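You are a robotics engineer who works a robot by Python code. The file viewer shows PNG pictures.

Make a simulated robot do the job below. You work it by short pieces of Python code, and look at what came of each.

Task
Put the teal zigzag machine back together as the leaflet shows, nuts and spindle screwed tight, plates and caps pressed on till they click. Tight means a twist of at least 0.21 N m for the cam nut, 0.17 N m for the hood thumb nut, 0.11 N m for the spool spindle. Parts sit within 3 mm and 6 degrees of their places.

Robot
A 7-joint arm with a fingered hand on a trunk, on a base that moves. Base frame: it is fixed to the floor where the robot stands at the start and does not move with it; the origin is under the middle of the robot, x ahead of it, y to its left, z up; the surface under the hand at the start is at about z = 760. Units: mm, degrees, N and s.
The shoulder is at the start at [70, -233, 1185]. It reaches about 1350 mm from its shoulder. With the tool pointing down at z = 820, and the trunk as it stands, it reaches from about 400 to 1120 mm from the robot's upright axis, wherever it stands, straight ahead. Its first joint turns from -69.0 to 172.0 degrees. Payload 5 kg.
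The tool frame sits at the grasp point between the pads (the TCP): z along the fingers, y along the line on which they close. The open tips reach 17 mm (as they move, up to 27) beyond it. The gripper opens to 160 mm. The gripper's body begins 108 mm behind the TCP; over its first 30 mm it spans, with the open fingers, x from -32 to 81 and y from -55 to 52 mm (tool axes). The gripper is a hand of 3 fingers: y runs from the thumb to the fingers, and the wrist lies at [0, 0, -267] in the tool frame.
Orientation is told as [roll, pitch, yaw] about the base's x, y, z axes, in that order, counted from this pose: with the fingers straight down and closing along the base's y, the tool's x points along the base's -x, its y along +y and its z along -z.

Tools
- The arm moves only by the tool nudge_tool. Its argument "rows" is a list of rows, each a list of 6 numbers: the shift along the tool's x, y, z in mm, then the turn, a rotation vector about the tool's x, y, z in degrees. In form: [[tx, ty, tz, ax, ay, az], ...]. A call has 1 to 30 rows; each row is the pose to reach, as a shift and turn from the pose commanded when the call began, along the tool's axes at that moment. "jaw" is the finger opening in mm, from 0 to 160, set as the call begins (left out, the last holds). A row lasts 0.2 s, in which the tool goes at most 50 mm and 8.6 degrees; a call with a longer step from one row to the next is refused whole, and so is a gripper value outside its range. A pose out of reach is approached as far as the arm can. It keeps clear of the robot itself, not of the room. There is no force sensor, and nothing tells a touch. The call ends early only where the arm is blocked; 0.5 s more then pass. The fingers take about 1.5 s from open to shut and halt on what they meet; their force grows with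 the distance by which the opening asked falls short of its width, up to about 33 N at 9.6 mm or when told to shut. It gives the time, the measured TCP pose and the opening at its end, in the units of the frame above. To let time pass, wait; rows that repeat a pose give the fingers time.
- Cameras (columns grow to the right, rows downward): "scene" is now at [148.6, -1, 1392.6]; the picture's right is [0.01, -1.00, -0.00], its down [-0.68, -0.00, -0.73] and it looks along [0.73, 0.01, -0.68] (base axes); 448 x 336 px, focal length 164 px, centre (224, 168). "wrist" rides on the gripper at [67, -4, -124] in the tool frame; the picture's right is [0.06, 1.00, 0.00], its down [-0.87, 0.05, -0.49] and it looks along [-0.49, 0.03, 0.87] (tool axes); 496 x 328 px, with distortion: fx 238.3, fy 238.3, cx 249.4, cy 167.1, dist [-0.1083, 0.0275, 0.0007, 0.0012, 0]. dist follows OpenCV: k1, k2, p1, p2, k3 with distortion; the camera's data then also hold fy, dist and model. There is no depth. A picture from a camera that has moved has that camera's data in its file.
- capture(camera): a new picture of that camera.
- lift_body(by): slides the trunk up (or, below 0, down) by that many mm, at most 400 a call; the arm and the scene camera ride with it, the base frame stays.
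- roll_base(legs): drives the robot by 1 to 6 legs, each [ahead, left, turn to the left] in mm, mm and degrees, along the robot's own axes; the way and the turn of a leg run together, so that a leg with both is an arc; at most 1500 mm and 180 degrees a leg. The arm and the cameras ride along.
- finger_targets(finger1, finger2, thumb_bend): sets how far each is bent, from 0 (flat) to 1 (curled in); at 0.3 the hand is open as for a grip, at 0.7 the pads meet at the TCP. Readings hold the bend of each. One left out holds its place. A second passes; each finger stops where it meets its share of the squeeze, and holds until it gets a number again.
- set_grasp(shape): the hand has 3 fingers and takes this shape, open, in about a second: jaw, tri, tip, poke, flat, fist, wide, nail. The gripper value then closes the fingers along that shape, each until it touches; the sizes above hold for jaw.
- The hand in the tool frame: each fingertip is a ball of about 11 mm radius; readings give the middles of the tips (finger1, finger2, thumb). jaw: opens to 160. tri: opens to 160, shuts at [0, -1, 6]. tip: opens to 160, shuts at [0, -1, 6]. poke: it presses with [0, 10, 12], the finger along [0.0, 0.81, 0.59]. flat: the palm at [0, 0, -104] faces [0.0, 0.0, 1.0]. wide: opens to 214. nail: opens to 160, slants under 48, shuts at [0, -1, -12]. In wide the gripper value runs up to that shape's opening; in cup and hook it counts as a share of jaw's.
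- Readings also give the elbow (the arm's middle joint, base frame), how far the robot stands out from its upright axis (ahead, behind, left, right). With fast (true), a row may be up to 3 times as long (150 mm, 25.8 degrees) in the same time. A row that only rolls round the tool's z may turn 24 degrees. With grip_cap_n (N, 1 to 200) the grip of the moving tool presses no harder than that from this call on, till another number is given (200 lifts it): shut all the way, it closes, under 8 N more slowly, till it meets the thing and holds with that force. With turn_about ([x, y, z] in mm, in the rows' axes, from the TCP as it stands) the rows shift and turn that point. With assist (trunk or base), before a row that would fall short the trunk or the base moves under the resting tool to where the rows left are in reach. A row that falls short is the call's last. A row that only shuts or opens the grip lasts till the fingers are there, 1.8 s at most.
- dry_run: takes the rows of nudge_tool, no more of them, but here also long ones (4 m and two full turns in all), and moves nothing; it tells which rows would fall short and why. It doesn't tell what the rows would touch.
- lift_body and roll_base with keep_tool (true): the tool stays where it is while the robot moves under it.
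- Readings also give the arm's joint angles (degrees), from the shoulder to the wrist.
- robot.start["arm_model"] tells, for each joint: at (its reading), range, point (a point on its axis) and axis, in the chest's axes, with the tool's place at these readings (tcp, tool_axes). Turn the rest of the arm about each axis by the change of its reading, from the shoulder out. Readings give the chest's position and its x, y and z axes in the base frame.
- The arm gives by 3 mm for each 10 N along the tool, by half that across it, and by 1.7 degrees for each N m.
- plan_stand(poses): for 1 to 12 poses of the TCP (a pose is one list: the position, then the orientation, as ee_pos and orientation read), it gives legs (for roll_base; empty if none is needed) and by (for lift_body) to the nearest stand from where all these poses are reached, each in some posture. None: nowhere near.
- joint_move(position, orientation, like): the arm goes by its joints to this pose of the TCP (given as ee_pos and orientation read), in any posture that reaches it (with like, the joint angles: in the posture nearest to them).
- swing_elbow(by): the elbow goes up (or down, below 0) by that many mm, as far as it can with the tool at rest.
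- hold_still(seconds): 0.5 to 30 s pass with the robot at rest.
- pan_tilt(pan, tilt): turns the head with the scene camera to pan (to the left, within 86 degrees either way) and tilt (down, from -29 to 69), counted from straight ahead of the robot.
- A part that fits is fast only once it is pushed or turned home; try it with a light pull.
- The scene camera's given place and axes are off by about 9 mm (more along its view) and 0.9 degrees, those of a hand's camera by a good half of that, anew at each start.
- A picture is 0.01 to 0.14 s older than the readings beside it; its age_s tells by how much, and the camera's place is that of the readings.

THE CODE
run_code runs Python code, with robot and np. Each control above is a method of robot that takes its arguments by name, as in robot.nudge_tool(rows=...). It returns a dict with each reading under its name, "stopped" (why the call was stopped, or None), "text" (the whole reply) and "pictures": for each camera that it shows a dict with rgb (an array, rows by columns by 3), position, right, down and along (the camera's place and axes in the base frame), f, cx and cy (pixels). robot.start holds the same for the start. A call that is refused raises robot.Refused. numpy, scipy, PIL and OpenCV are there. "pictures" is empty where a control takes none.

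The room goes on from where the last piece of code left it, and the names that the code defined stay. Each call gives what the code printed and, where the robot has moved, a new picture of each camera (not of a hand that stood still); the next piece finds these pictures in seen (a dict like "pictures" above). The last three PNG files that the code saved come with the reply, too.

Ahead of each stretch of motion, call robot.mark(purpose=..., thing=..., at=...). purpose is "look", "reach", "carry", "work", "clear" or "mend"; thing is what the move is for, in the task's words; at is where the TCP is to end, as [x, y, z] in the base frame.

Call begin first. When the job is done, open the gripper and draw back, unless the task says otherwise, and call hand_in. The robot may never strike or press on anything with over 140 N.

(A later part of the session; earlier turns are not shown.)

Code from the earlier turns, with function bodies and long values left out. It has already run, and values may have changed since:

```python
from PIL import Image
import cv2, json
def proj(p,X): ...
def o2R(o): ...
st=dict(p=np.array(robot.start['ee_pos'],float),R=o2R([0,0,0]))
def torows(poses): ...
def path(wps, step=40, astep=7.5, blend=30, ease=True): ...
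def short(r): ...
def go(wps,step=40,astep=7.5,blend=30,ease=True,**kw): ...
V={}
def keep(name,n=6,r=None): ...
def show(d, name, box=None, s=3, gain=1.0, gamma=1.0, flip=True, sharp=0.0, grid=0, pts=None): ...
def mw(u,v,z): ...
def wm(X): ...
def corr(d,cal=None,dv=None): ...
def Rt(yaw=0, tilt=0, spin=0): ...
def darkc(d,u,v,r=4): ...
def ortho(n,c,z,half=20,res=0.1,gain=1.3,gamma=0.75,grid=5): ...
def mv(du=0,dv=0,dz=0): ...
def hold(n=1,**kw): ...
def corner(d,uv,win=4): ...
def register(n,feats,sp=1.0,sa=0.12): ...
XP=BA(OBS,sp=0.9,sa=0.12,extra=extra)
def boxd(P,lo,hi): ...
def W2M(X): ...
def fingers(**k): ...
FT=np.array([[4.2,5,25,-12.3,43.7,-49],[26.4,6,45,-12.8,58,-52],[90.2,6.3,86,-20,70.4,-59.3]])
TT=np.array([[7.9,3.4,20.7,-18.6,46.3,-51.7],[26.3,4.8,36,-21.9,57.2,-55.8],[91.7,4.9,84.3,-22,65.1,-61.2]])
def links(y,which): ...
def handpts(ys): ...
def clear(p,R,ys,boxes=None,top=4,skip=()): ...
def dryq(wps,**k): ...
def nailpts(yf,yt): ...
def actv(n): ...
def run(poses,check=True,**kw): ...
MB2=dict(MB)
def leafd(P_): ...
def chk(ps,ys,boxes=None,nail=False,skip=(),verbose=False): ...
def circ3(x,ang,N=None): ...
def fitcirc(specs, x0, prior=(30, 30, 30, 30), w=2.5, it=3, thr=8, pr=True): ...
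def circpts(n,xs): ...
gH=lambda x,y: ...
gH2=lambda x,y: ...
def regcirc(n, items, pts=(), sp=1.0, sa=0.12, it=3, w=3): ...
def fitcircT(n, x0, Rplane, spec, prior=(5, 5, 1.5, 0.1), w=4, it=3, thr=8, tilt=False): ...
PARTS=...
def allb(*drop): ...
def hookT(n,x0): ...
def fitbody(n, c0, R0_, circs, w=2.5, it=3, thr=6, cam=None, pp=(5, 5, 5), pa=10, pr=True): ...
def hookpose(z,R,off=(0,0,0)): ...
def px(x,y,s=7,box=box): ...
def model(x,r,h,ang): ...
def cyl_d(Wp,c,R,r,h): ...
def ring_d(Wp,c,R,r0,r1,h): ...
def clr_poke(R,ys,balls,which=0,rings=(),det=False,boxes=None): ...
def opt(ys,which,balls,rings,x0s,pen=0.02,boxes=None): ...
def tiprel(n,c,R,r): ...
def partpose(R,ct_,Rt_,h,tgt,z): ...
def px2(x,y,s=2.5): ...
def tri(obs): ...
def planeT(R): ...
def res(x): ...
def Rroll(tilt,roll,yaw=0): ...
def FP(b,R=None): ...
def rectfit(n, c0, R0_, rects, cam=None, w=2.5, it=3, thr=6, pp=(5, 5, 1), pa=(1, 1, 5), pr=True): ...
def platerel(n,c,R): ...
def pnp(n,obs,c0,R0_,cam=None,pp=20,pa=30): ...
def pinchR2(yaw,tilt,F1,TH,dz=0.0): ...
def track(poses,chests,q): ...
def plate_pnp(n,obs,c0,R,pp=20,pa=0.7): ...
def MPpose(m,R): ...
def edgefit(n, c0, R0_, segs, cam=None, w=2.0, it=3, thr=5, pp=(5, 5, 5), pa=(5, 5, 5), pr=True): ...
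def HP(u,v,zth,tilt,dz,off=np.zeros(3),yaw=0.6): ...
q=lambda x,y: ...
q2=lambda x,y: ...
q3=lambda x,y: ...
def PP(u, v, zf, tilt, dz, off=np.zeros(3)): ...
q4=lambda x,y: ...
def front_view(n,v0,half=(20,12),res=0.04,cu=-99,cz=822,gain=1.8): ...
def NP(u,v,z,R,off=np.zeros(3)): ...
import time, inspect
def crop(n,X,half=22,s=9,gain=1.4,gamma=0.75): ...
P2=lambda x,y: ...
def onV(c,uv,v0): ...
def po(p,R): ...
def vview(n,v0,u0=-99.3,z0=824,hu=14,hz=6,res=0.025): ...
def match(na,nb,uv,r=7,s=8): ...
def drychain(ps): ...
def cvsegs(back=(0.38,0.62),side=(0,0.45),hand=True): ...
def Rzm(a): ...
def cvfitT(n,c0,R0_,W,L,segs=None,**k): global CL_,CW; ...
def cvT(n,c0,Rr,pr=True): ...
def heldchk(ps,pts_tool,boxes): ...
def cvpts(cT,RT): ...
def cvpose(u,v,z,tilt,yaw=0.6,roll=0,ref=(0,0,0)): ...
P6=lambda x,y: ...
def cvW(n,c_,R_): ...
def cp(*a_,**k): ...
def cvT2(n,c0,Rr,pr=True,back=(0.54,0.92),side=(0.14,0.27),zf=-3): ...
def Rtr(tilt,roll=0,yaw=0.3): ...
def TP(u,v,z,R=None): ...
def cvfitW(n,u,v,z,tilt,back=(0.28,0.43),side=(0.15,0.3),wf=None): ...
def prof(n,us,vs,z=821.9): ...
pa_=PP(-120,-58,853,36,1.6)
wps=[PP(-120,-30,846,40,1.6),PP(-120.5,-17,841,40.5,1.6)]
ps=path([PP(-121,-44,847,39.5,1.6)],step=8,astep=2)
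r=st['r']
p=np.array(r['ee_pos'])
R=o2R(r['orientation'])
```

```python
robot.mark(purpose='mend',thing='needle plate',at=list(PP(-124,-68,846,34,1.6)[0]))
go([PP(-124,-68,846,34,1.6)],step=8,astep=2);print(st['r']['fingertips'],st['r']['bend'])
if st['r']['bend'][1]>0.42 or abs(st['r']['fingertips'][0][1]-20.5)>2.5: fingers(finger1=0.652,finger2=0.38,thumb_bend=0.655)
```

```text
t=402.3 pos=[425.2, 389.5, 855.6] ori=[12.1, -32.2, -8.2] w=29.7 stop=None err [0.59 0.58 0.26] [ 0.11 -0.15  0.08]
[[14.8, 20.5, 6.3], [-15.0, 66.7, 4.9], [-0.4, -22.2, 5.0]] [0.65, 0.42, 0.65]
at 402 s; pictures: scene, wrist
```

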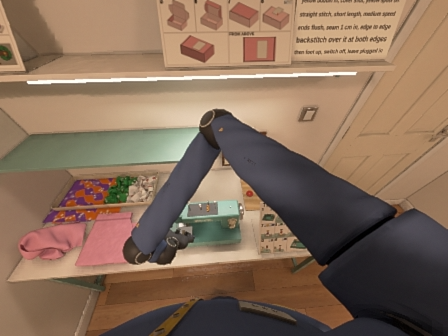

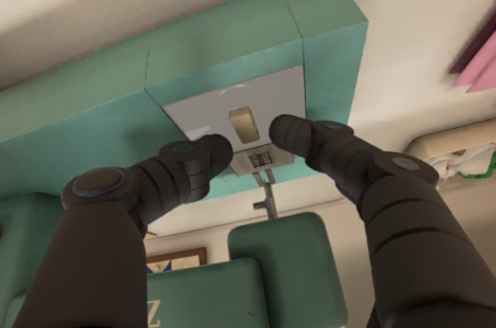

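```python
keep('r31');d=V['r31'];d['dv']=np.zeros(6)
register('r31',[(XP[k],corner(d,corner(d,proj(corr(d),XP[k])[0],5),3)) for k in ('seamL','seamR','wFL','wFR','bedFL')],sp=2,sa=0.2)
print('tcp-cmd',wm(actv('r31')[0])-wm(st['p']))
wps=[PP(-121,-48,845,36,1.6),PP(-120.5,-30,842,38.5,1.6),PP(-120.5,-18,839.5,40.5,1.6)]
ps=path(wps,step=14,astep=4,blend=8);chk(ps+[PP(-120.5,-16,835,40.5,1.6)],(20.5,66.7,22),MB2,skip=('ledNL','ledNR','bedNL','bedNR','dogin'))
print(robot.dry_run(rows=torows(ps+[PP(-120.5,-16,835,40.5,1.6),PP(-120.5,-13.5,826,40.5,1.6)]))['text'].split('\n')[0])
```

```text
r31 dv [-0.48 -0.18  0.04 -0.    0.09 -0.1 ] res [ 1.2  0.3  0.3  1.4 -1.  -2.4 -2.9 -1.1  0.1  0.1]
tcp-cmd [ 0.23  0.57 -0.12]
6 rows [(2.4, 'head', 'f22', 5), (4.9, 'foot', 'f10', 5), (10.1, 'ledR', 'th0', 5), (11.9, 'bedR', 'th0', 5), (12.0, 'ledL', 'f10', 5), (13.7, 'bedL', 'f10', 5), (14.7, 'needle', 'th0', 5)]
every row is in reach
at 402 s; pictures: scene, wrist
```

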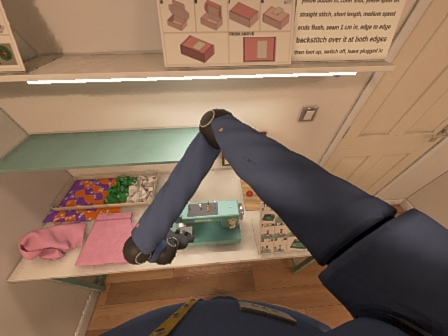

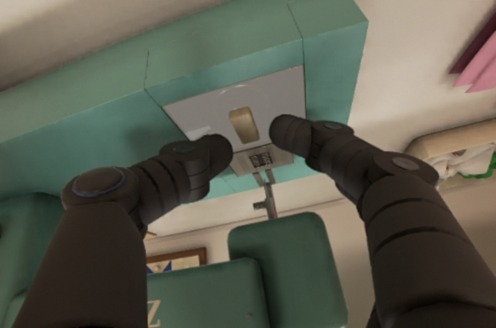

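```python
robot.mark(purpose='work',thing='needle plate',at=list(PP(-120.5,-16,835,40.5,1.6)[0]))
run(ps+[PP(-120.5,-16.3,837,40.5,1.6)])
keep('r32');print(st['r']['fingertips'])
show(V['r32'],'a.png',(170,70,330,190),7.5,gain=1.3,gamma=0.85,sharp=0.6)
p,R=actv('r32');print([wm(p+R@np.array(t)).round(1).tolist() for t in st['r']['fingertips']])
```

```text
t=404.0 pos=[475.9, 398.7, 845.4] ori=[14.8, -37.8, -9.7] w=29.6 stop=None err [ 1.27  0.63 -1.2 ] [-0.18  0.28 -0.11]
[[14.8, 20.5, 6.3], [-15.9, 74.6, 6.0], [-0.1, -20.8, 5.3]]
[[-121.5, -16.2, 834.7], [-162.9, 19.4, 864.5], [-77.7, -16.4, 836.3]]
at 404 s; pictures: scene, wrist, a.png
```

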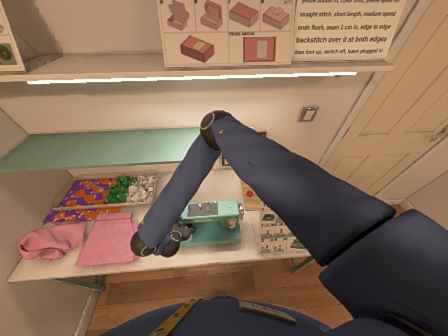

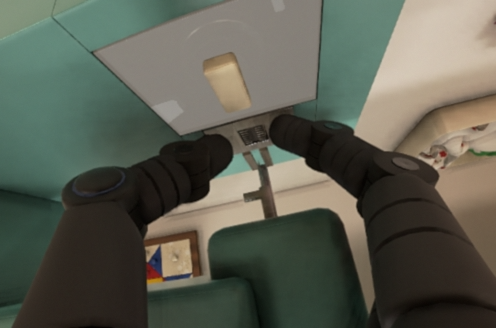

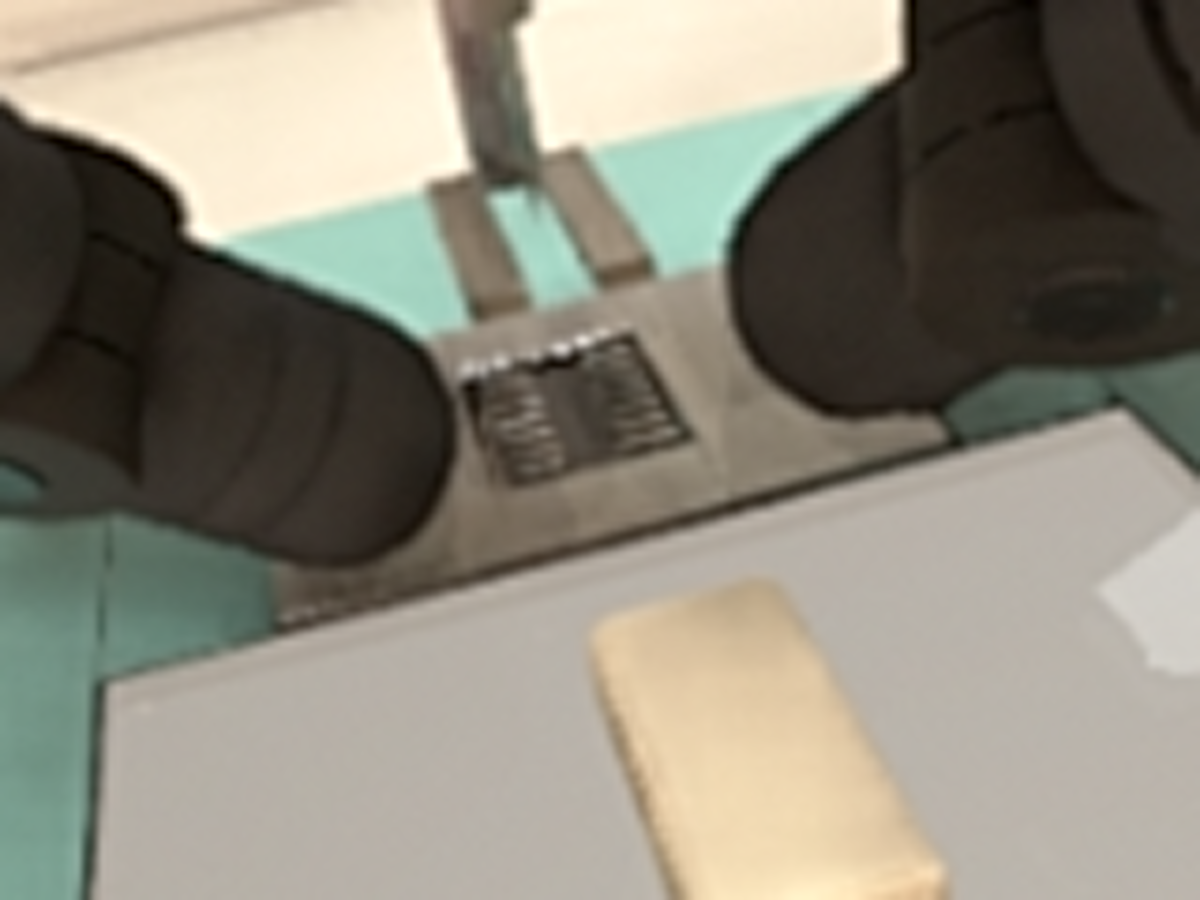

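```python
run([PP(-120.3,-15.8,834,40.5,1.6),PP(-120.3,-15,830.5,40.5,1.6),PP(-120.3,-14.2,827.3,40.5,1.6),PP(-120.3,-14.2,827.3,40.5,1.6)])
keep('r33');print(st['r']['fingertips'])
show(V['r33'],'a.png',(170,70,330,190),7.5,gain=1.3,gamma=0.85,sharp=0.6)
```

```text
t=404.9 pos=[474.3, 397.4, 845.5] ori=[15.2, -38.2, -9.7] w=29.2 stop=None err [-2.41 -0.99  8.6 ] [ 0.06 -0.17  0.13]
[[14.7, 21.3, 7.4], [-15.9, 74.6, 6.0], [-0.1, -20.8, 5.3]]
at 405 s; pictures: scene, wrist, a.png
```

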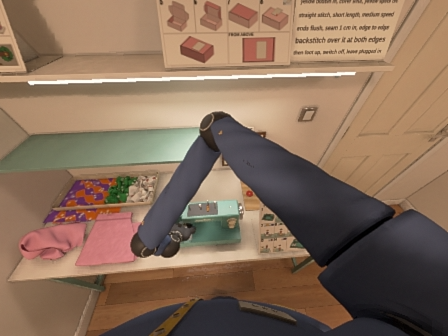

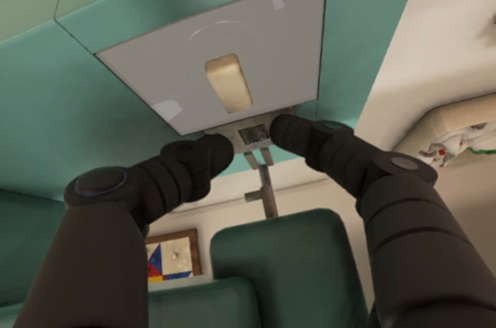

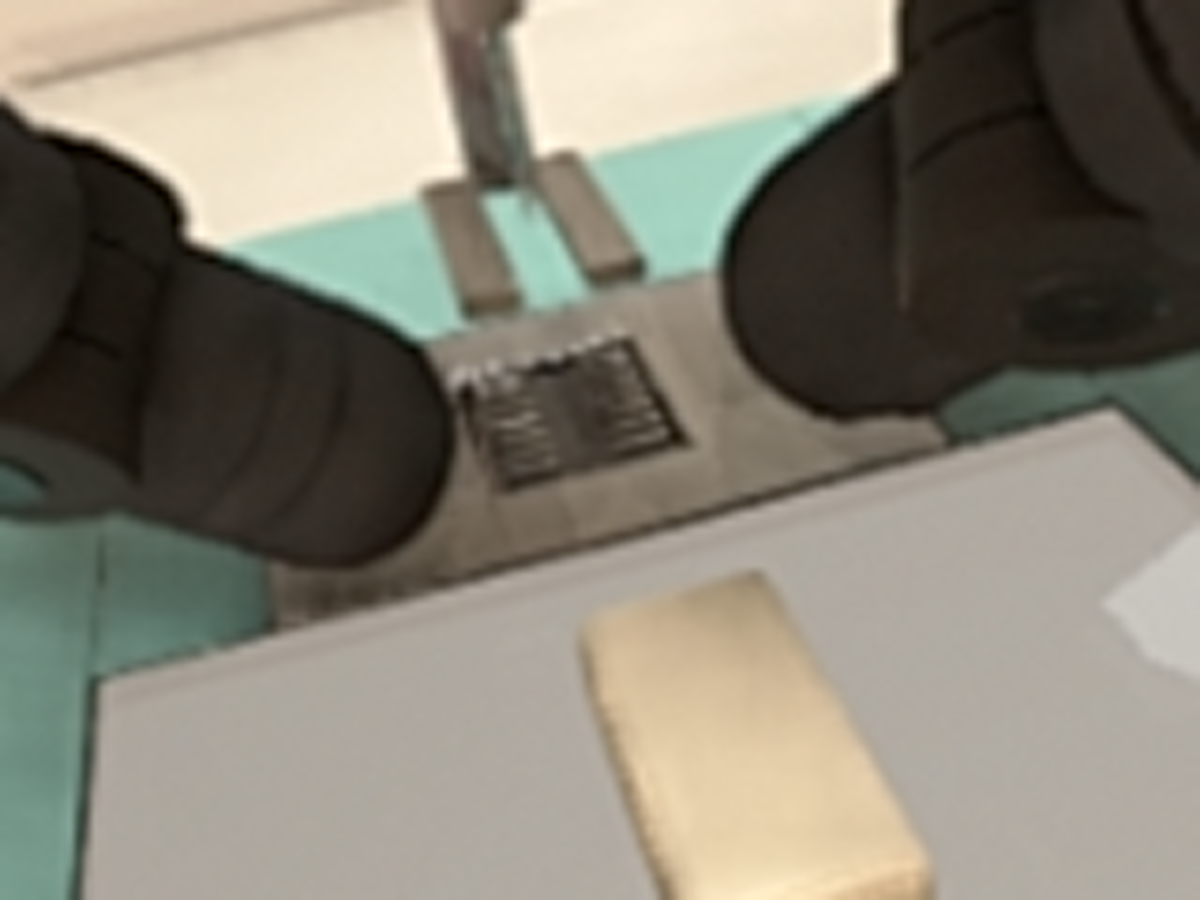

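```python
robot.mark(purpose='clear',thing='needle plate',at=list(PP(-121,-56,848,34,1.6)[0]))
ps=[PP(-120.3,-15,830.5,40.5,1.6),PP(-120.3,-16,834.5,40.5,1.6),PP(-120.5,-17.5,839,40.5,1.6),PP(-120.5,-25,842.5,39.3,1.6),PP(-120.7,-37,845,37.3,1.6),PP(-121,-49,847,35.3,1.6),PP(-121,-56,848,34,1.6)]
chk(ps[2:],(20.5,74,22),MB2,skip=('ledNL','ledNR','bedNL','bedNR','dogin'))
run(ps)
keep('r34')
show(V['r34'],'a.png',(170,80,330,200),7.5,gain=1.3,gamma=0.85,sharp=0.6)
show(V['LA'],'b.png',None,2.8,gain=1.1,gamma=0.9,sharp=0.8)
show(V['LB'],'c.png',None,2.8,gain=1.1,gamma=0.9,sharp=0.8)
```

```text
5 rows [(3.3, 'head', 'f11', 0), (5.5, 'foot', 'f10', 0), (13.2, 'ledR', 'th0', 0), (14.5, 'bedR', 'th0', 0), (14.8, 'ledL', 'f10', 0), (14.9, 'clamp', 'th0', 0), (15.4, 'needle', 'f10', 0)]
t=406.8 pos=[437.0, 387.2, 858.2] ori=[11.8, -32.1, -8.0] w=30.1 stop=None err [ 0.02 -1.78  0.86] [-0.13 -0.01  0.12]
at 407 s; pictures: scene, wrist, a.png, b.png, c.png
```

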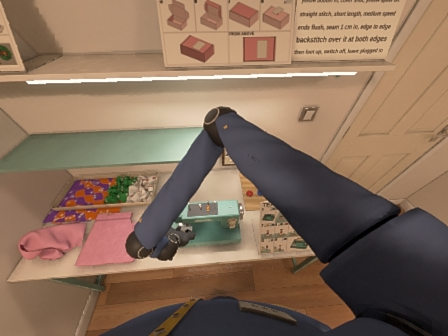

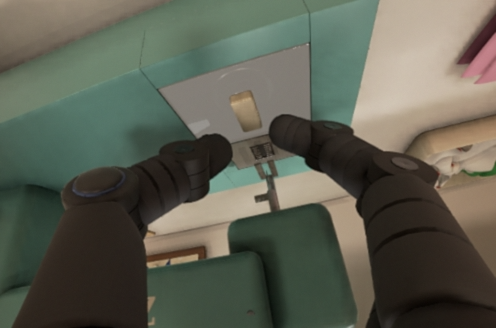

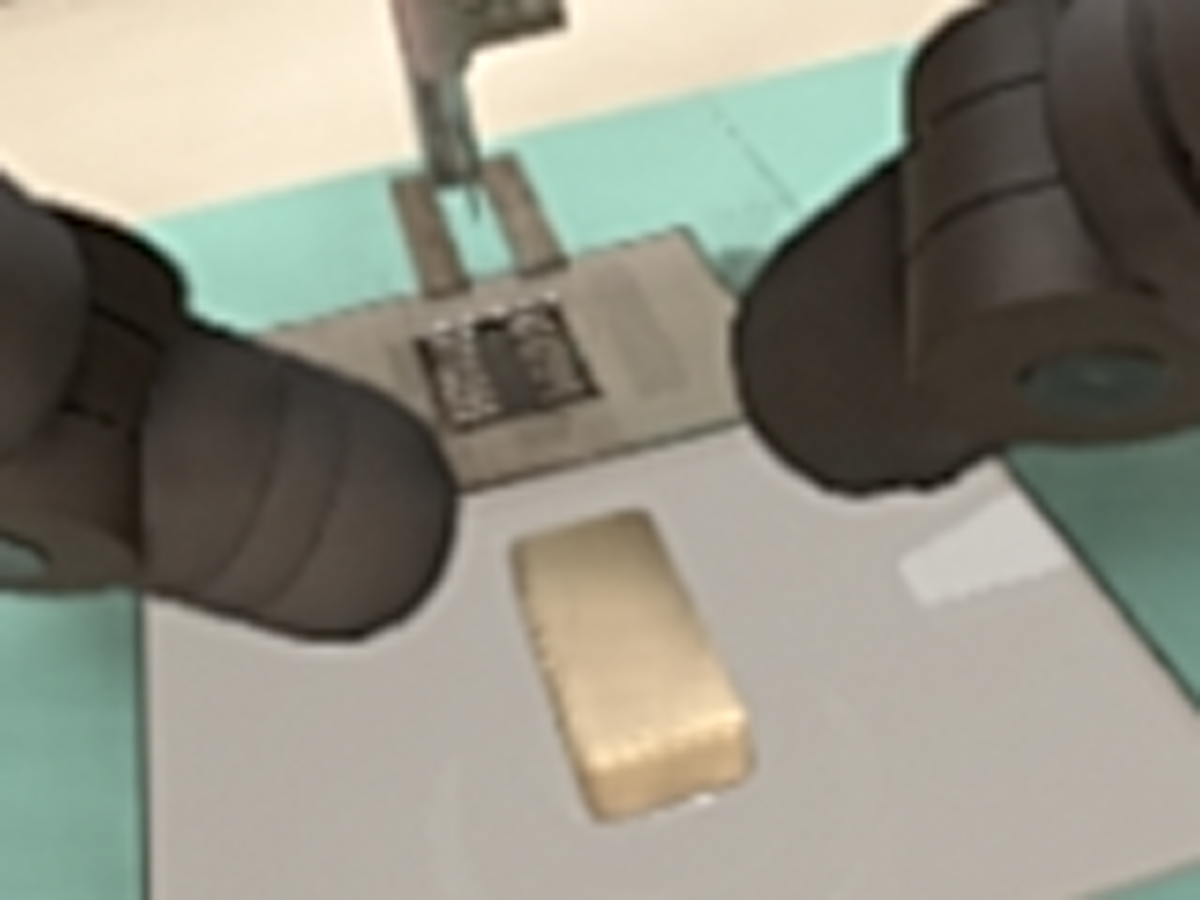

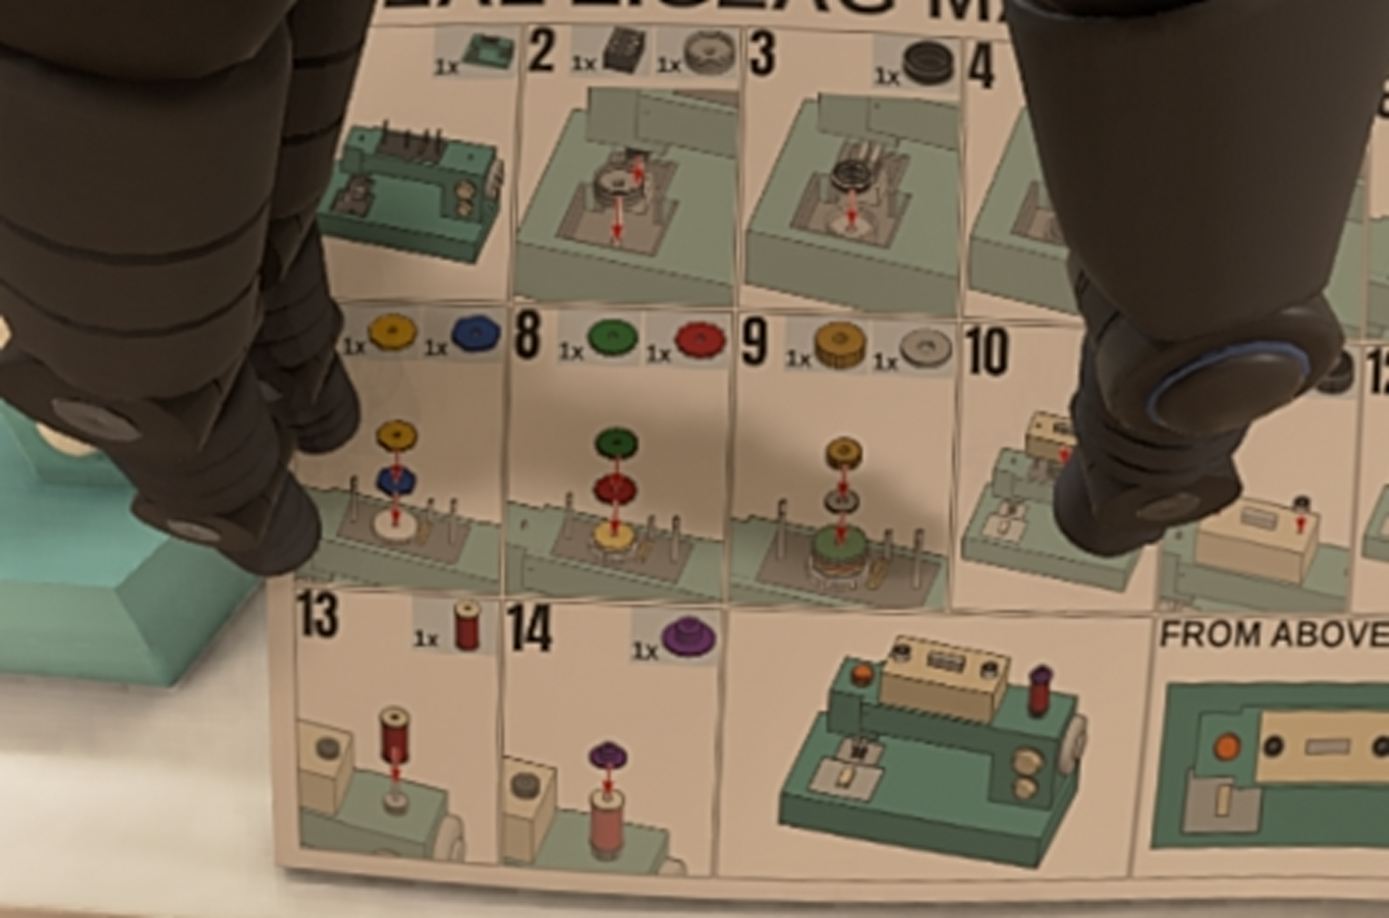

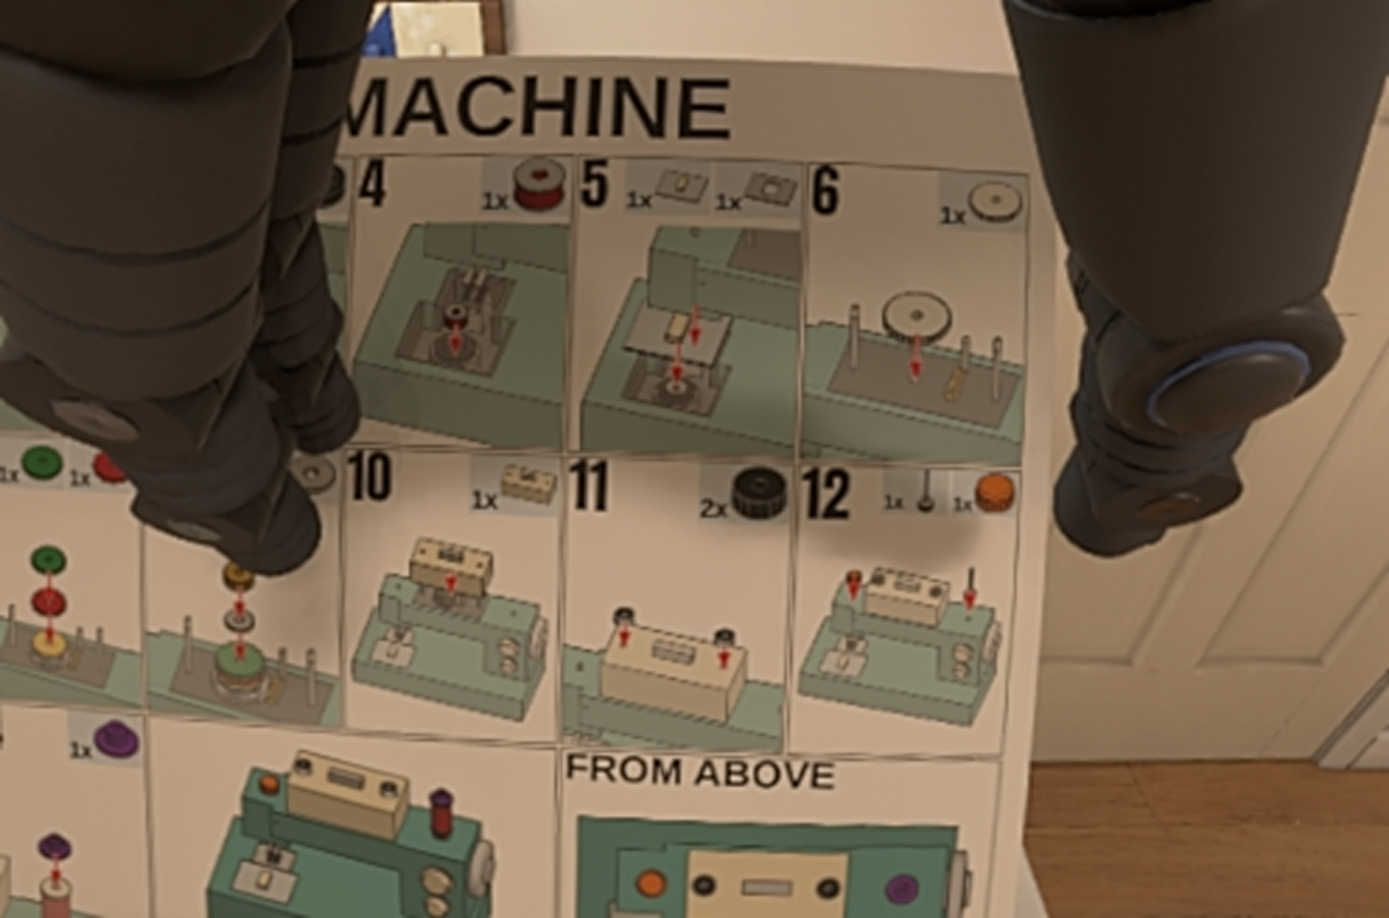

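```python
print(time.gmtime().tm_hour,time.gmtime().tm_min)
print(FT,TT)
for y in (20,32,36,45,55,70,90): print(y,links(y,0)[:3,1:].round(1).tolist(),links(y,2)[:3,1:].round(1).tolist())
d=V['r1'];d['dv']=np.zeros(6)
register('r1',[(XP[k],darkc(d,*proj(corr(d),XP[k])[0],r=3)) for k in ('red','blue','gear','hoodL2')]+[(XP[k],corner(d,corner(d,proj(corr(d),XP[k])[0],4),3)) for k in ('bFL','qBR','qBL')])
ims=[ortho(n,(470,200),781.5,half=(175,75),res=0.25,grid=10,gain=1.15,gamma=0.9) for n in ('r1','p8')]
Image.fromarray(np.vstack(ims)).save('a.png')
print({k:(list(v[0]),list(v[1])) for k,v in PARTS.items()})
```

```text
10 27
[[  4.2   5.   25.  -12.3  43.7 -49. ]
 [ 26.4   6.   45.  -12.8  58.  -52. ]
 [ 90.2   6.3  86.  -20.   70.4 -59.3]] [[  7.9   3.4  20.7 -18.6  46.3 -51.7]
 [ 26.3   4.8  36.  -21.9  57.2 -55.8]
 [ 91.7   4.9  84.3 -22.   65.1 -61.2]]
20 [[20.0, 5.7], [39.2, -12.7], [53.9, -51.1]] [[-20.0, 4.3], [-30.8, -20.8], [-53.5, -54.4]]
32 [[32.0, 6.2], [49.6, -13.1], [60.8, -52.7]] [[-32.0, 5.1], [-40.6, -22.6], [-59.8, -56.8]]
36 [[36.0, 6.3], [52.7, -13.3], [62.6, -53.2]] [[-36.0, 5.3], [-43.8, -23.1], [-61.4, -57.5]]
45 [[45.0, 6.5], [59.5, -14.0], [66.0, -54.3]] [[-45.0, 5.6], [-50.8, -23.8], [-64.4, -58.8]]
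55 [[55.0, 6.6], [66.4, -15.0], [68.8, -55.5]] [[-55.0, 5.8], [-58.4, -24.2], [-66.6, -59.9]]
70 [[70.0, 6.6], [75.7, -16.8], [71.1, -57.2]] [[-70.0, 5.7], [-69.3, -24.0], [-67.8, -61.0]]
90 [[90.0, 6.3], [85.9, -20.0], [70.4, -59.3]] [[-90.0, 4.9], [-83.0, -22.0], [-64.9, -61.1]]
r1 dv [ 0.09 -0.65  0.18 -0.01 -0.06  0.01] res [-0.1 -1.1  0.1 -0.6  0.1 -0.3 -0.   0.7 -1.2  0.4  0.3  0.   0.   0.9]
{'red': ([272, 169, 766], [320, 217, 781.5]), 'blue': ([343, 168, 766], [393, 218, 781.5]), 'green': ([411, 172, 766], [459, 220, 781.5]), 'gear': ([479, 164, 766], [537, 222, 783]), 'yellow': ([550, 170, 766], [600, 220, 781.5]), 'nut1': ([408, 124, 766], [434, 150, 779]), 'nut2': ([378, 250, 766], [404, 276, 779]), 'brass': ([562, 128, 766], [592, 158, 780]), 'plate': ([503, 97, 766], [544, 137, 776]), 'spindle': ([644, 106, 766], [670, 132, 783]), 'spindle2': ([653, 115, 766], [661, 123, 853]), 'peg': ([636, 183, 766], [655, 202, 776]), 'hood': ([415, 240, 760], [572, 316, 821.5]), 'handle': ([468, 268, 820], [520, 288, 838]), 'spool': ([553, 332, 760], [582, 360, 821]), 'purple': ([447, 346, 760], [461, 360, 781]), 'orange': ([293, 353, 760], [321, 381, 780]), 'cover': ([273, 228, 760], [372, 335, 770]), 'chandle': ([305, 268, 760], [340, 296, 782]), 'hookin': ([-119, -75, 792], [-78, -33, 814.5])}
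at 407 s; pictures: a.png
```

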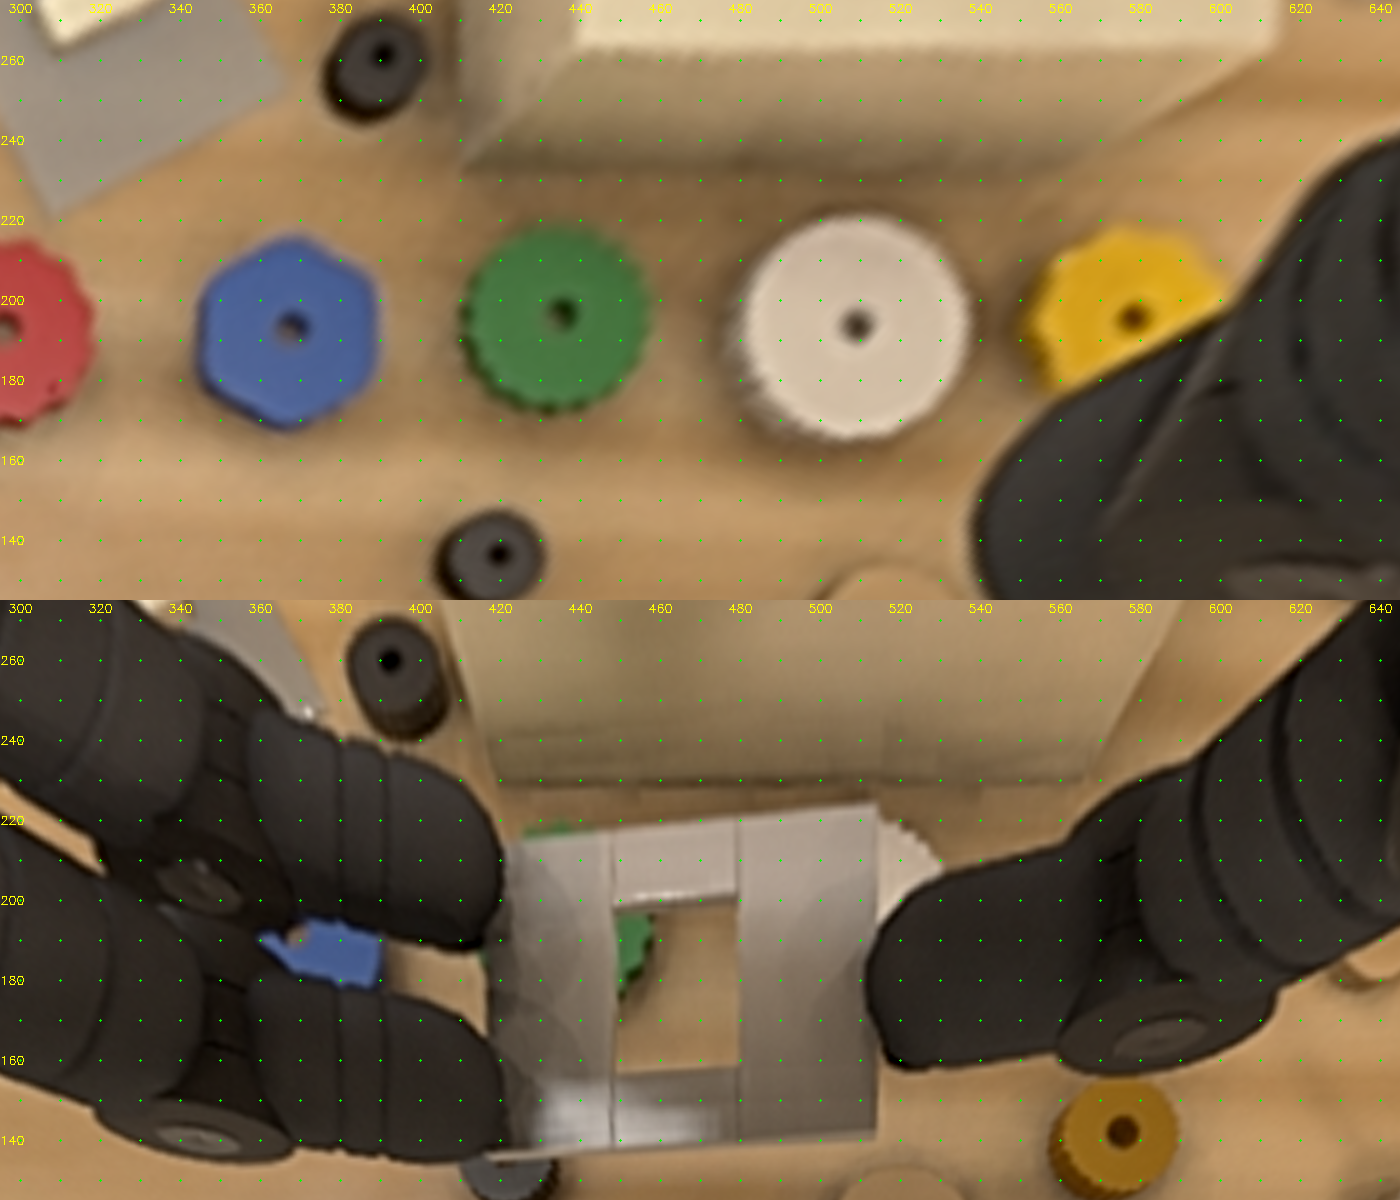

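```python
X=mw(5,3,975)
cand=[]
for n,d in V.items():
    if 'f32' not in d: continue
    try:c=corr(d)
    except Exception as e: continue
    uv=proj(c,X)[0];dist=np.linalg.norm(X-c['position'])
    if (X-c['position'])@c['along']>0.6*dist and dist<420 and 20<uv[0]<476 and 15<uv[1]<313 and wm(c['position'])[2]>990:
        el=np.degrees(np.arcsin((wm(c['position'])[2]-975)/dist));cand.append((n,int(dist),int(el),'dv' in d))
print(cand)
ims=[cv2.resize(crop(n[0],X,half=85,gain=1.15,gamma=0.9),None,fx=2,fy=2,interpolation=cv2.INTER_CUBIC) for n in cand[:4]]
while len(ims)<4: ims.append(ims[-1]*0)
Image.fromarray(np.vstack([np.hstack(ims[:2]),np.hstack(ims[2:])])).save('a.png')
```

```text
[('m1', 223, 39, True), ('c0', 263, 65, False)]
at 407 s; pictures: a.png
```

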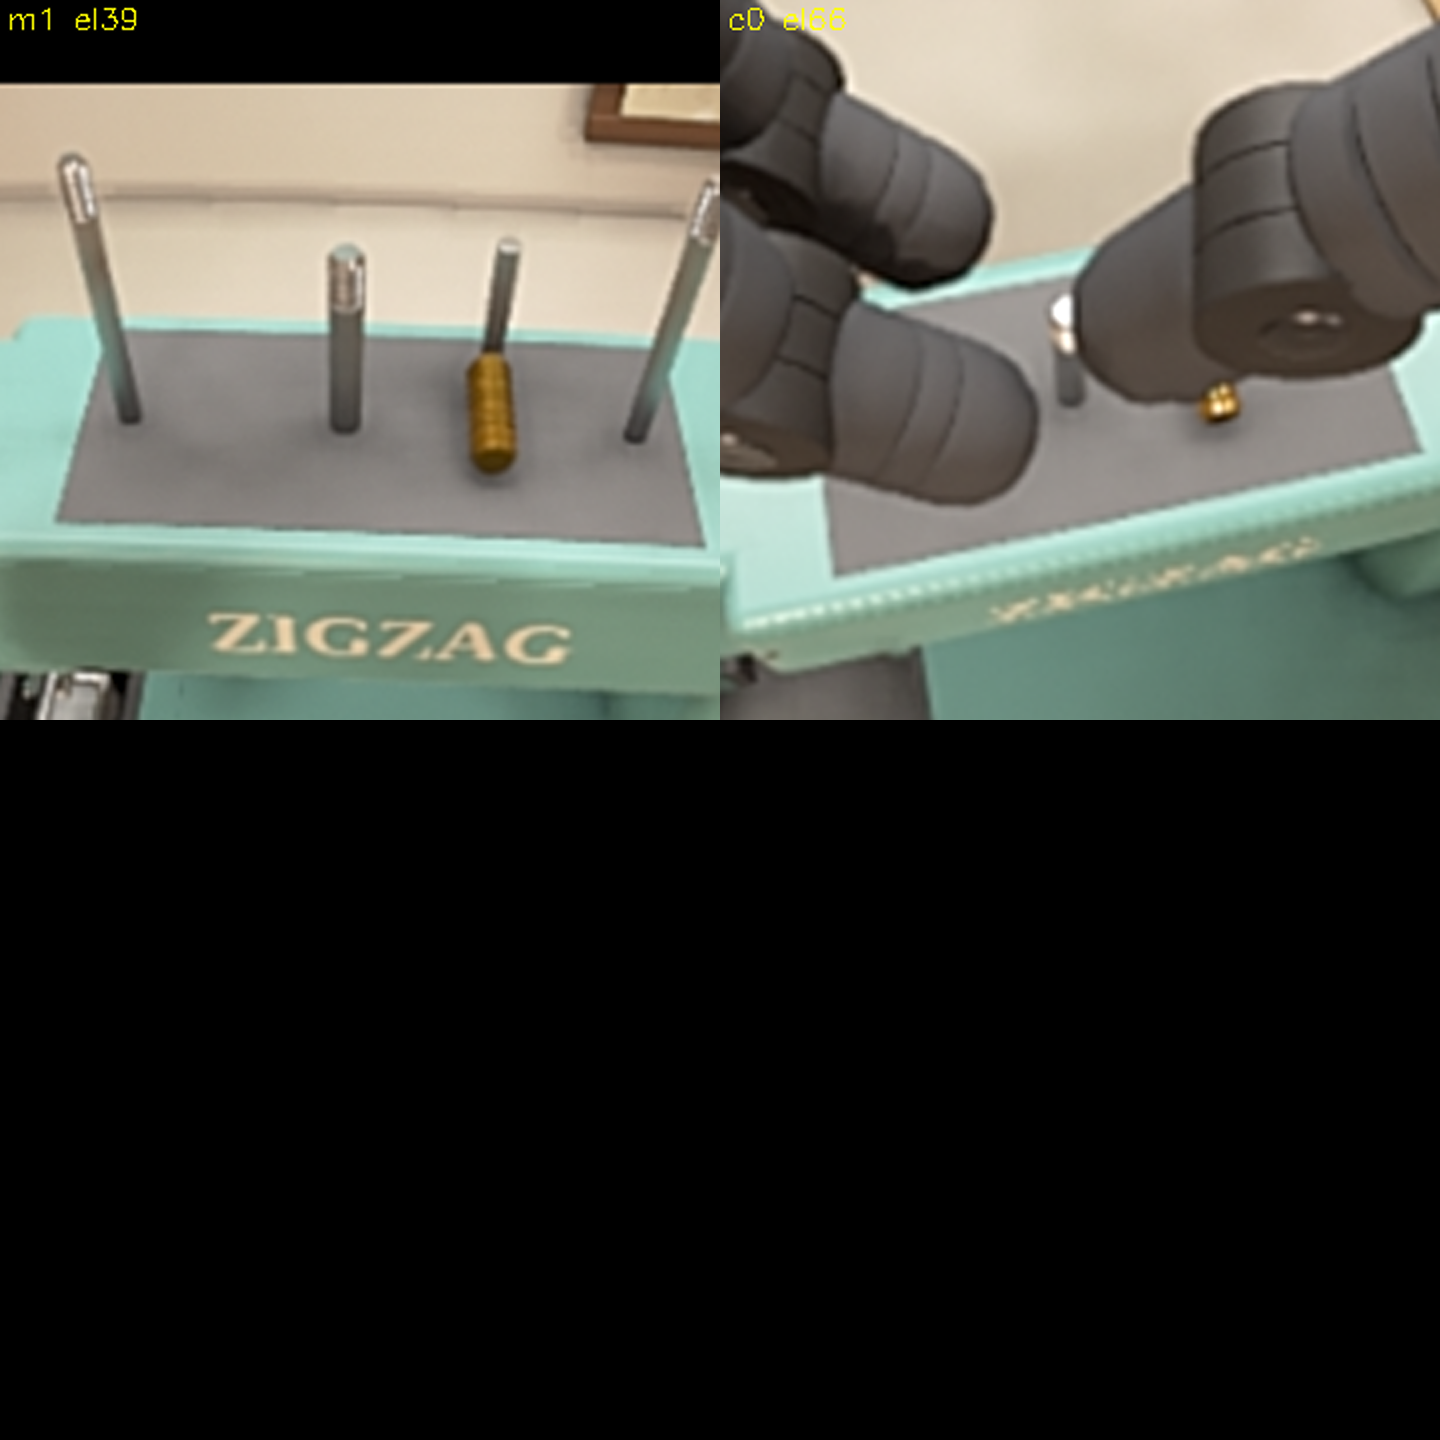

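```python
for k in ('cover','chandle','hookin'): PARTS.pop(k,None)
MB2['pin']=([32,22,950],[38,28,992]);MB2['worm']=([31,-14,950],[43,18,968])
robot.mark(purpose='reach',thing='white gear',at=list(mw(508.5,193.5,790)))
wps=[(mw(-90,-95,885),Rt(0,25,5)),(mw(-50,-112,970),Rt(3,15)),(mw(5,-55,1060),Rt(10,3))]
ps=path(wps,step=40,astep=7,blend=40);chk(ps,(20.5,74,22),allb());chk(ps[-1:],(90,90,92),allb());print(dryq(wps))
```

```text
11 rows [(19.4, 'head', 'f20', 0), (24.9, 'bedR', 'th0', 0), (24.9, 'ledR', 'th0', 0), (25.5, 'ledL', 'f10', 0), (26.2, 'bedL', 'f10', 0), (28.1, 'bedF', 'f10', 1), (28.9, 'ledF', 'f10', 1)]
1 rows [(42.0, 'stud2', 'th0', 0), (59.8, 'stud1', 'f20', 0), (77.8, 'sp', 'th0', 0), (87.1, 'arm', 'th0', 0), (87.9, 'col', 'th0', 0), (91.7, 'head', 'f20', 0), (92.7, 'worm', 'th0', 0)]
ok
at 407 s; pictures: scene, wrist
```

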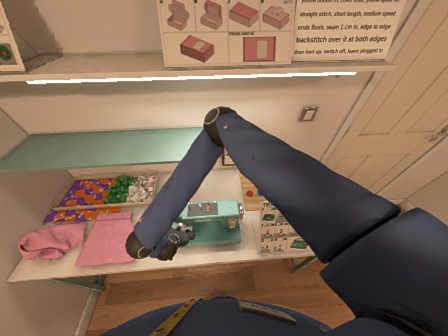

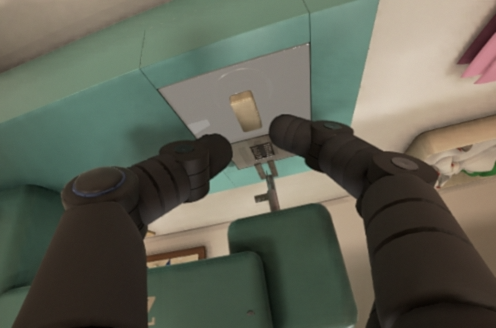

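```python
wps[-1]=(mw(8,-50,1045),Rt(10,3))
ps=path(wps,step=40,astep=7,blend=40);chk(ps[-1:],(90,90,92),allb())
run(ps)
r=robot.set_grasp(shape='jaw');st['r']=r;print(short(r),r['fingertips'])
keep('s1');show(V['s1'],'a.png',None,2.5,gain=1.1,gamma=0.9,sharp=0.5)
```

```text
1 rows [(32.1, 'stud2', 'th0', 0), (48.9, 'stud1', 'f20', 0), (62.8, 'sp', 'th0', 0), (72.1, 'arm', 'th0', 0), (72.6, 'col', 'th0', 0), (75.9, 'head', 'f20', 0), (81.1, 'worm', 'th0', 0)]
t=409.3 pos=[466.2, 287.2, 1045.7] ori=[0.3, -3.3, 24.1] w=30.0 stop=None err [ 0.23 -1.03  0.7 ] [ 0.4  -0.15 -0.18]
t=410.2 pos=[465.8, 285.8, 1045.5] ori=[0.2, -3.3, 24.0] w=159.2 stop=None [[14.5, 88.4, 7.5], [-14.9, 90.8, 7.4], [0.1, -89.8, 5.8]]
at 410 s; pictures: scene, wrist, a.png
```

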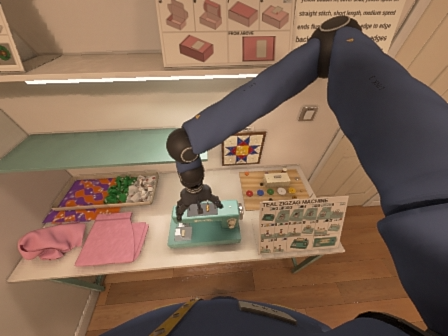

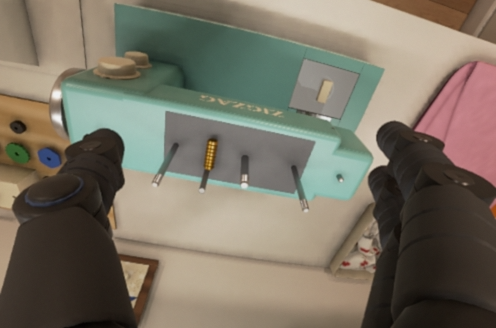

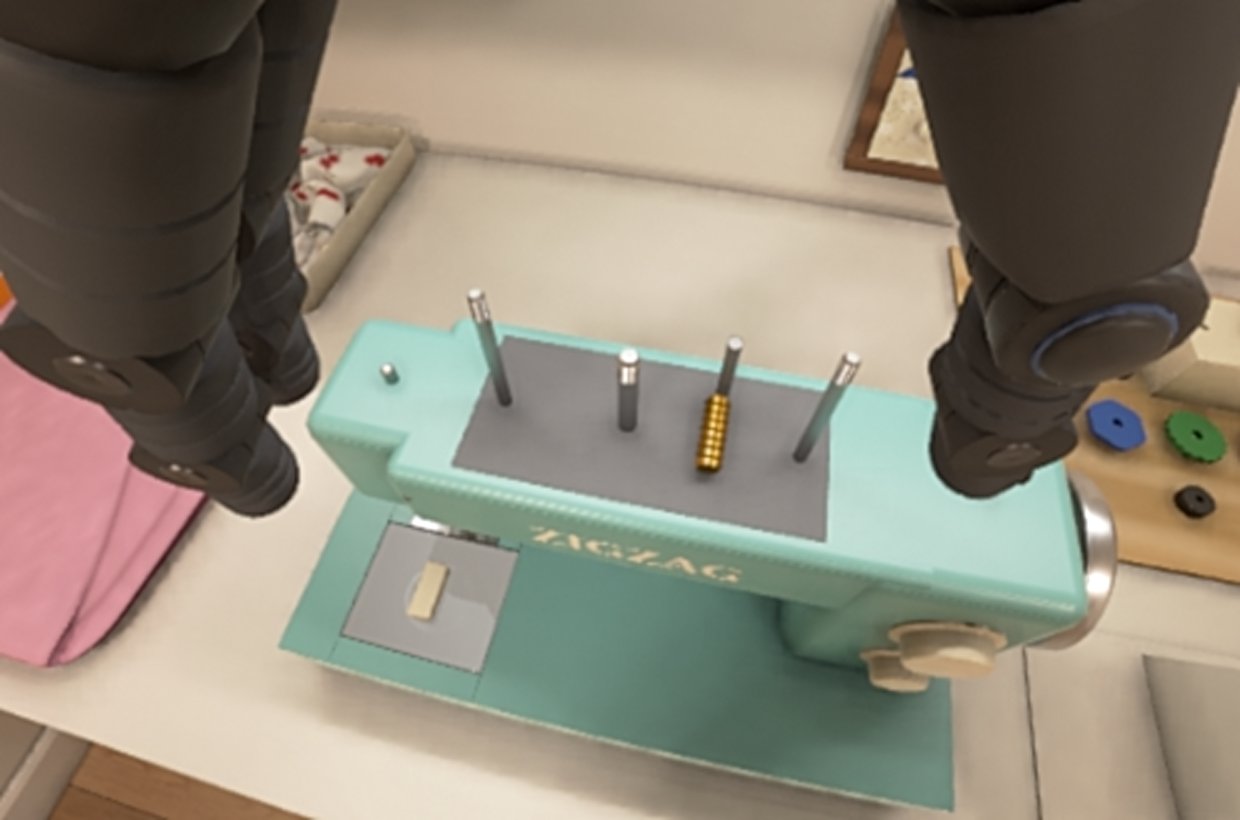

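```python
d=V['s1'];d['dv']=np.zeros(6)
register('s1',[(XP[k],corner(d,corner(d,proj(corr(d),XP[k])[0],4),3)) for k in ('gFL','gFR','gBL','bedFL','bedFR','wFL','wFR')]+[(XP['qBL'],corner(d,P2(845,168),3))],sp=1.5,sa=0.2)
bx=(135,130,360,225)
show(d,'a.png',bx,6.4,gain=1.0,gamma=1.0,sharp=0.6,pts=[proj(corr(d),XP[k])[0] for k in ('gFL','gFR','gBL','gBR','Lb','Cb','Ct','Rb','capb')])
CYL={'red':(295.9,192.6,23.6,781.3),'blue':(367.8,193,23.6,781.3),'green':(435,196.1,23.4,781.3),'gear':(508.5,193.3,27.7,782.8),'yellow':(578,195.3,23.4,781.3),'nut1':(420.5,136.5,13,779),'nut2':(391.7,262.4,13,779),'brass':(577,143,15,779),'ped':(523,120,17,775.2)}
def bclear(p,R,ys,drop=(),nail=False,top=5):
    P_,r_,nm=nailpts(ys[0],ys[2]) if nail else handpts(ys);m=W2M(p+P_@R.T);out=[]
    for k,(u,v,r,zt) in CYL.items():
        if k in drop: continue
        dr=np.hypot(m[:,0]-u,m[:,1]-v)-r;dz=m[:,2]-zt;dd=np.where((dr>0)&(dz>0),np.hypot(dr,dz),np.maximum(dr,dz))-r_;i=dd.argmin();out.append((round(float(dd[i]),1),k,str(nm[i])))
    for k in ('hood','handle','spool','spindle','spindle2'):
        if k in PARTS and k not in drop: dd=boxd(m,*PARTS[k])-r_;i=dd.argmin();out.append((round(float(dd[i]),1),k,str(nm[i])))
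    dd=leafd(p+P_@R.T)-r_;out.append((round(float(dd.min()),1),'leaflet',''))
    return sorted(out)[:top]
for yaw in (28,32,36,40):
    print(yaw,bclear(mw(508.5,193.3,787.5)+Rt(yaw,0)@np.array([0,0.0,0]),Rt(yaw,0),(40,40,42),drop=('gear',)))
```

```text
s1 dv [ 0.32 -0.03  0.06  0.2   0.07 -0.  ] res [-0.1 -0.   0.8 -0.1 -2.1  3.3  0.2  0.3  0.1  0.   0.3 -0.4 -0.8 -1.2  0.1  0.1]
28 [(-2.6, 'green', 'f20'), (1.6, 'yellow', 'th0'), (8.6, 'hood', 'th1'), (30.7, 'nut1', 'f11'), (32.7, 'ped', 'f10')]
32 [(-1.0, 'green', 'f20'), (4.1, 'yellow', 'th0'), (5.4, 'hood', 'th1'), (29.7, 'ped', 'f10'), (32.3, 'nut1', 'f11')]
36 [(0.9, 'green', 'f20'), (2.3, 'hood', 'th1'), (6.8, 'yellow', 'th0'), (26.8, 'ped', 'f10'), (31.3, 'nut1', 'f21')]
40 [(-0.6, 'hood', 'th1'), (3.2, 'green', 'f20'), (9.5, 'yellow', 'th0'), (23.9, 'ped', 'f10'), (30.0, 'nut1', 'f21')]
at 410 s; pictures: a.png
```

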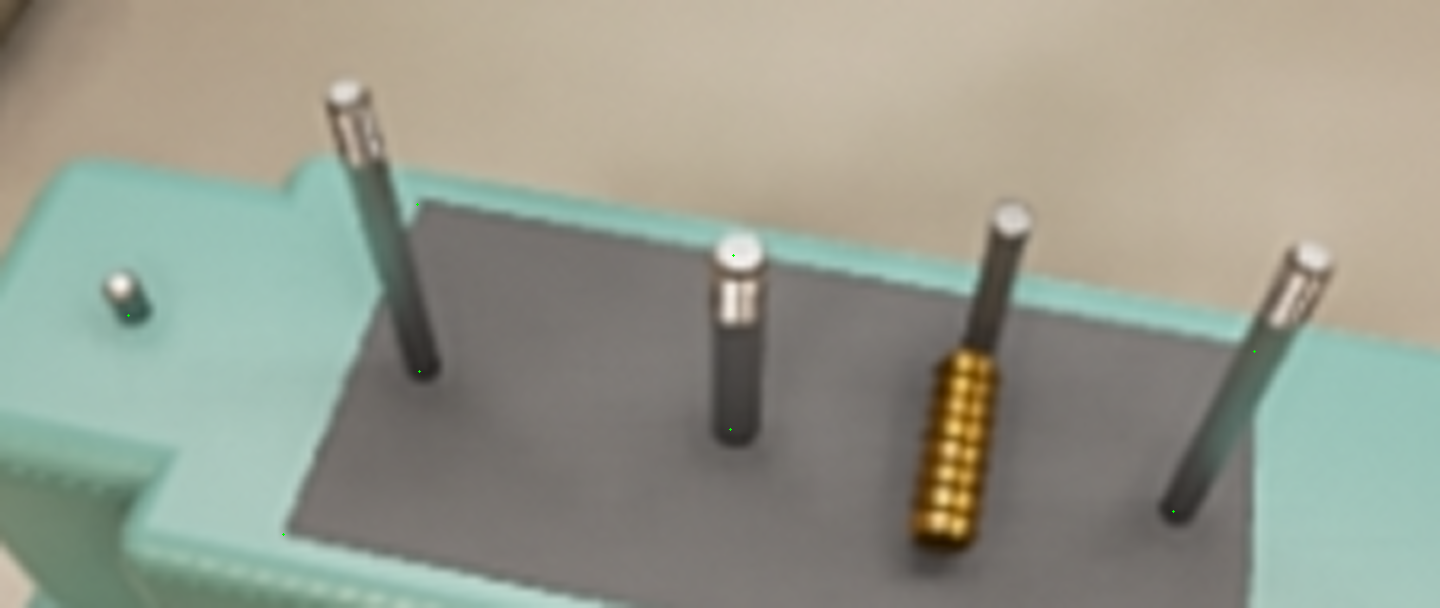

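```python
Rgr=Rt(36,0)
gc=mw(508.5,193.3,787)-Rgr@np.array([0,1.9,0])
wps=[(mw(120,-10,1062),Rt(16,3)),(mw(300,120,1040),Rt(26,2)),(gc+mv(-25,-12,120),Rgr),(gc+[0,0,42],Rgr)]
ps=path(wps,step=42,astep=7,blend=50);chk(ps[:6],(90,90,92),allb());chk(ps[6:],(45,45,47),allb());print(dryq(wps))
run(ps,jaw=58)
keep('s2');show(V['s2'],'a.png',None,2.5,gain=1.2,gamma=0.9,sharp=0.5);print(st['r']['fingertips'],st['r']['elbow'])
```

```text
6 rows [(18.4, 'stud2', 'f20', 4), (36.7, 'stud1', 'f20', 1), (44.2, 'post', 'f20', 2), (49.9, 'sp', 'f10', 5), (58.2, 'pin', 'f20', 3), (69.0, 'leaflet', 'th0', 3), (75.3, 'arm', 'th0', 0)]
11 rows [(6.1, 'hood', 'th0', 10), (29.8, 'gear', 'th0', 10), (29.9, 'yellow', 'th0', 10), (31.2, 'green', 'f20', 10), (41.7, 'handle', 'th0', 10), (44.0, 'plate', 'f10', 10), (45.3, 'board', 'th0', 10)]
ok
t=414.7 pos=[825.3, -140.0, 828.5] ori=[0.0, -0.2, 50.1] w=56.9 stop=None err [-1.51 -2.12 -0.5 ] [ 0.15 -0.13 -0.2 ]
[[14.7, 39.4, 5.5], [-15.3, 39.3, 6.3], [0.3, -41.7, 5.1]] [594.6, -404.1, 1438.6]
at 415 s; pictures: scene, wrist, a.png
```

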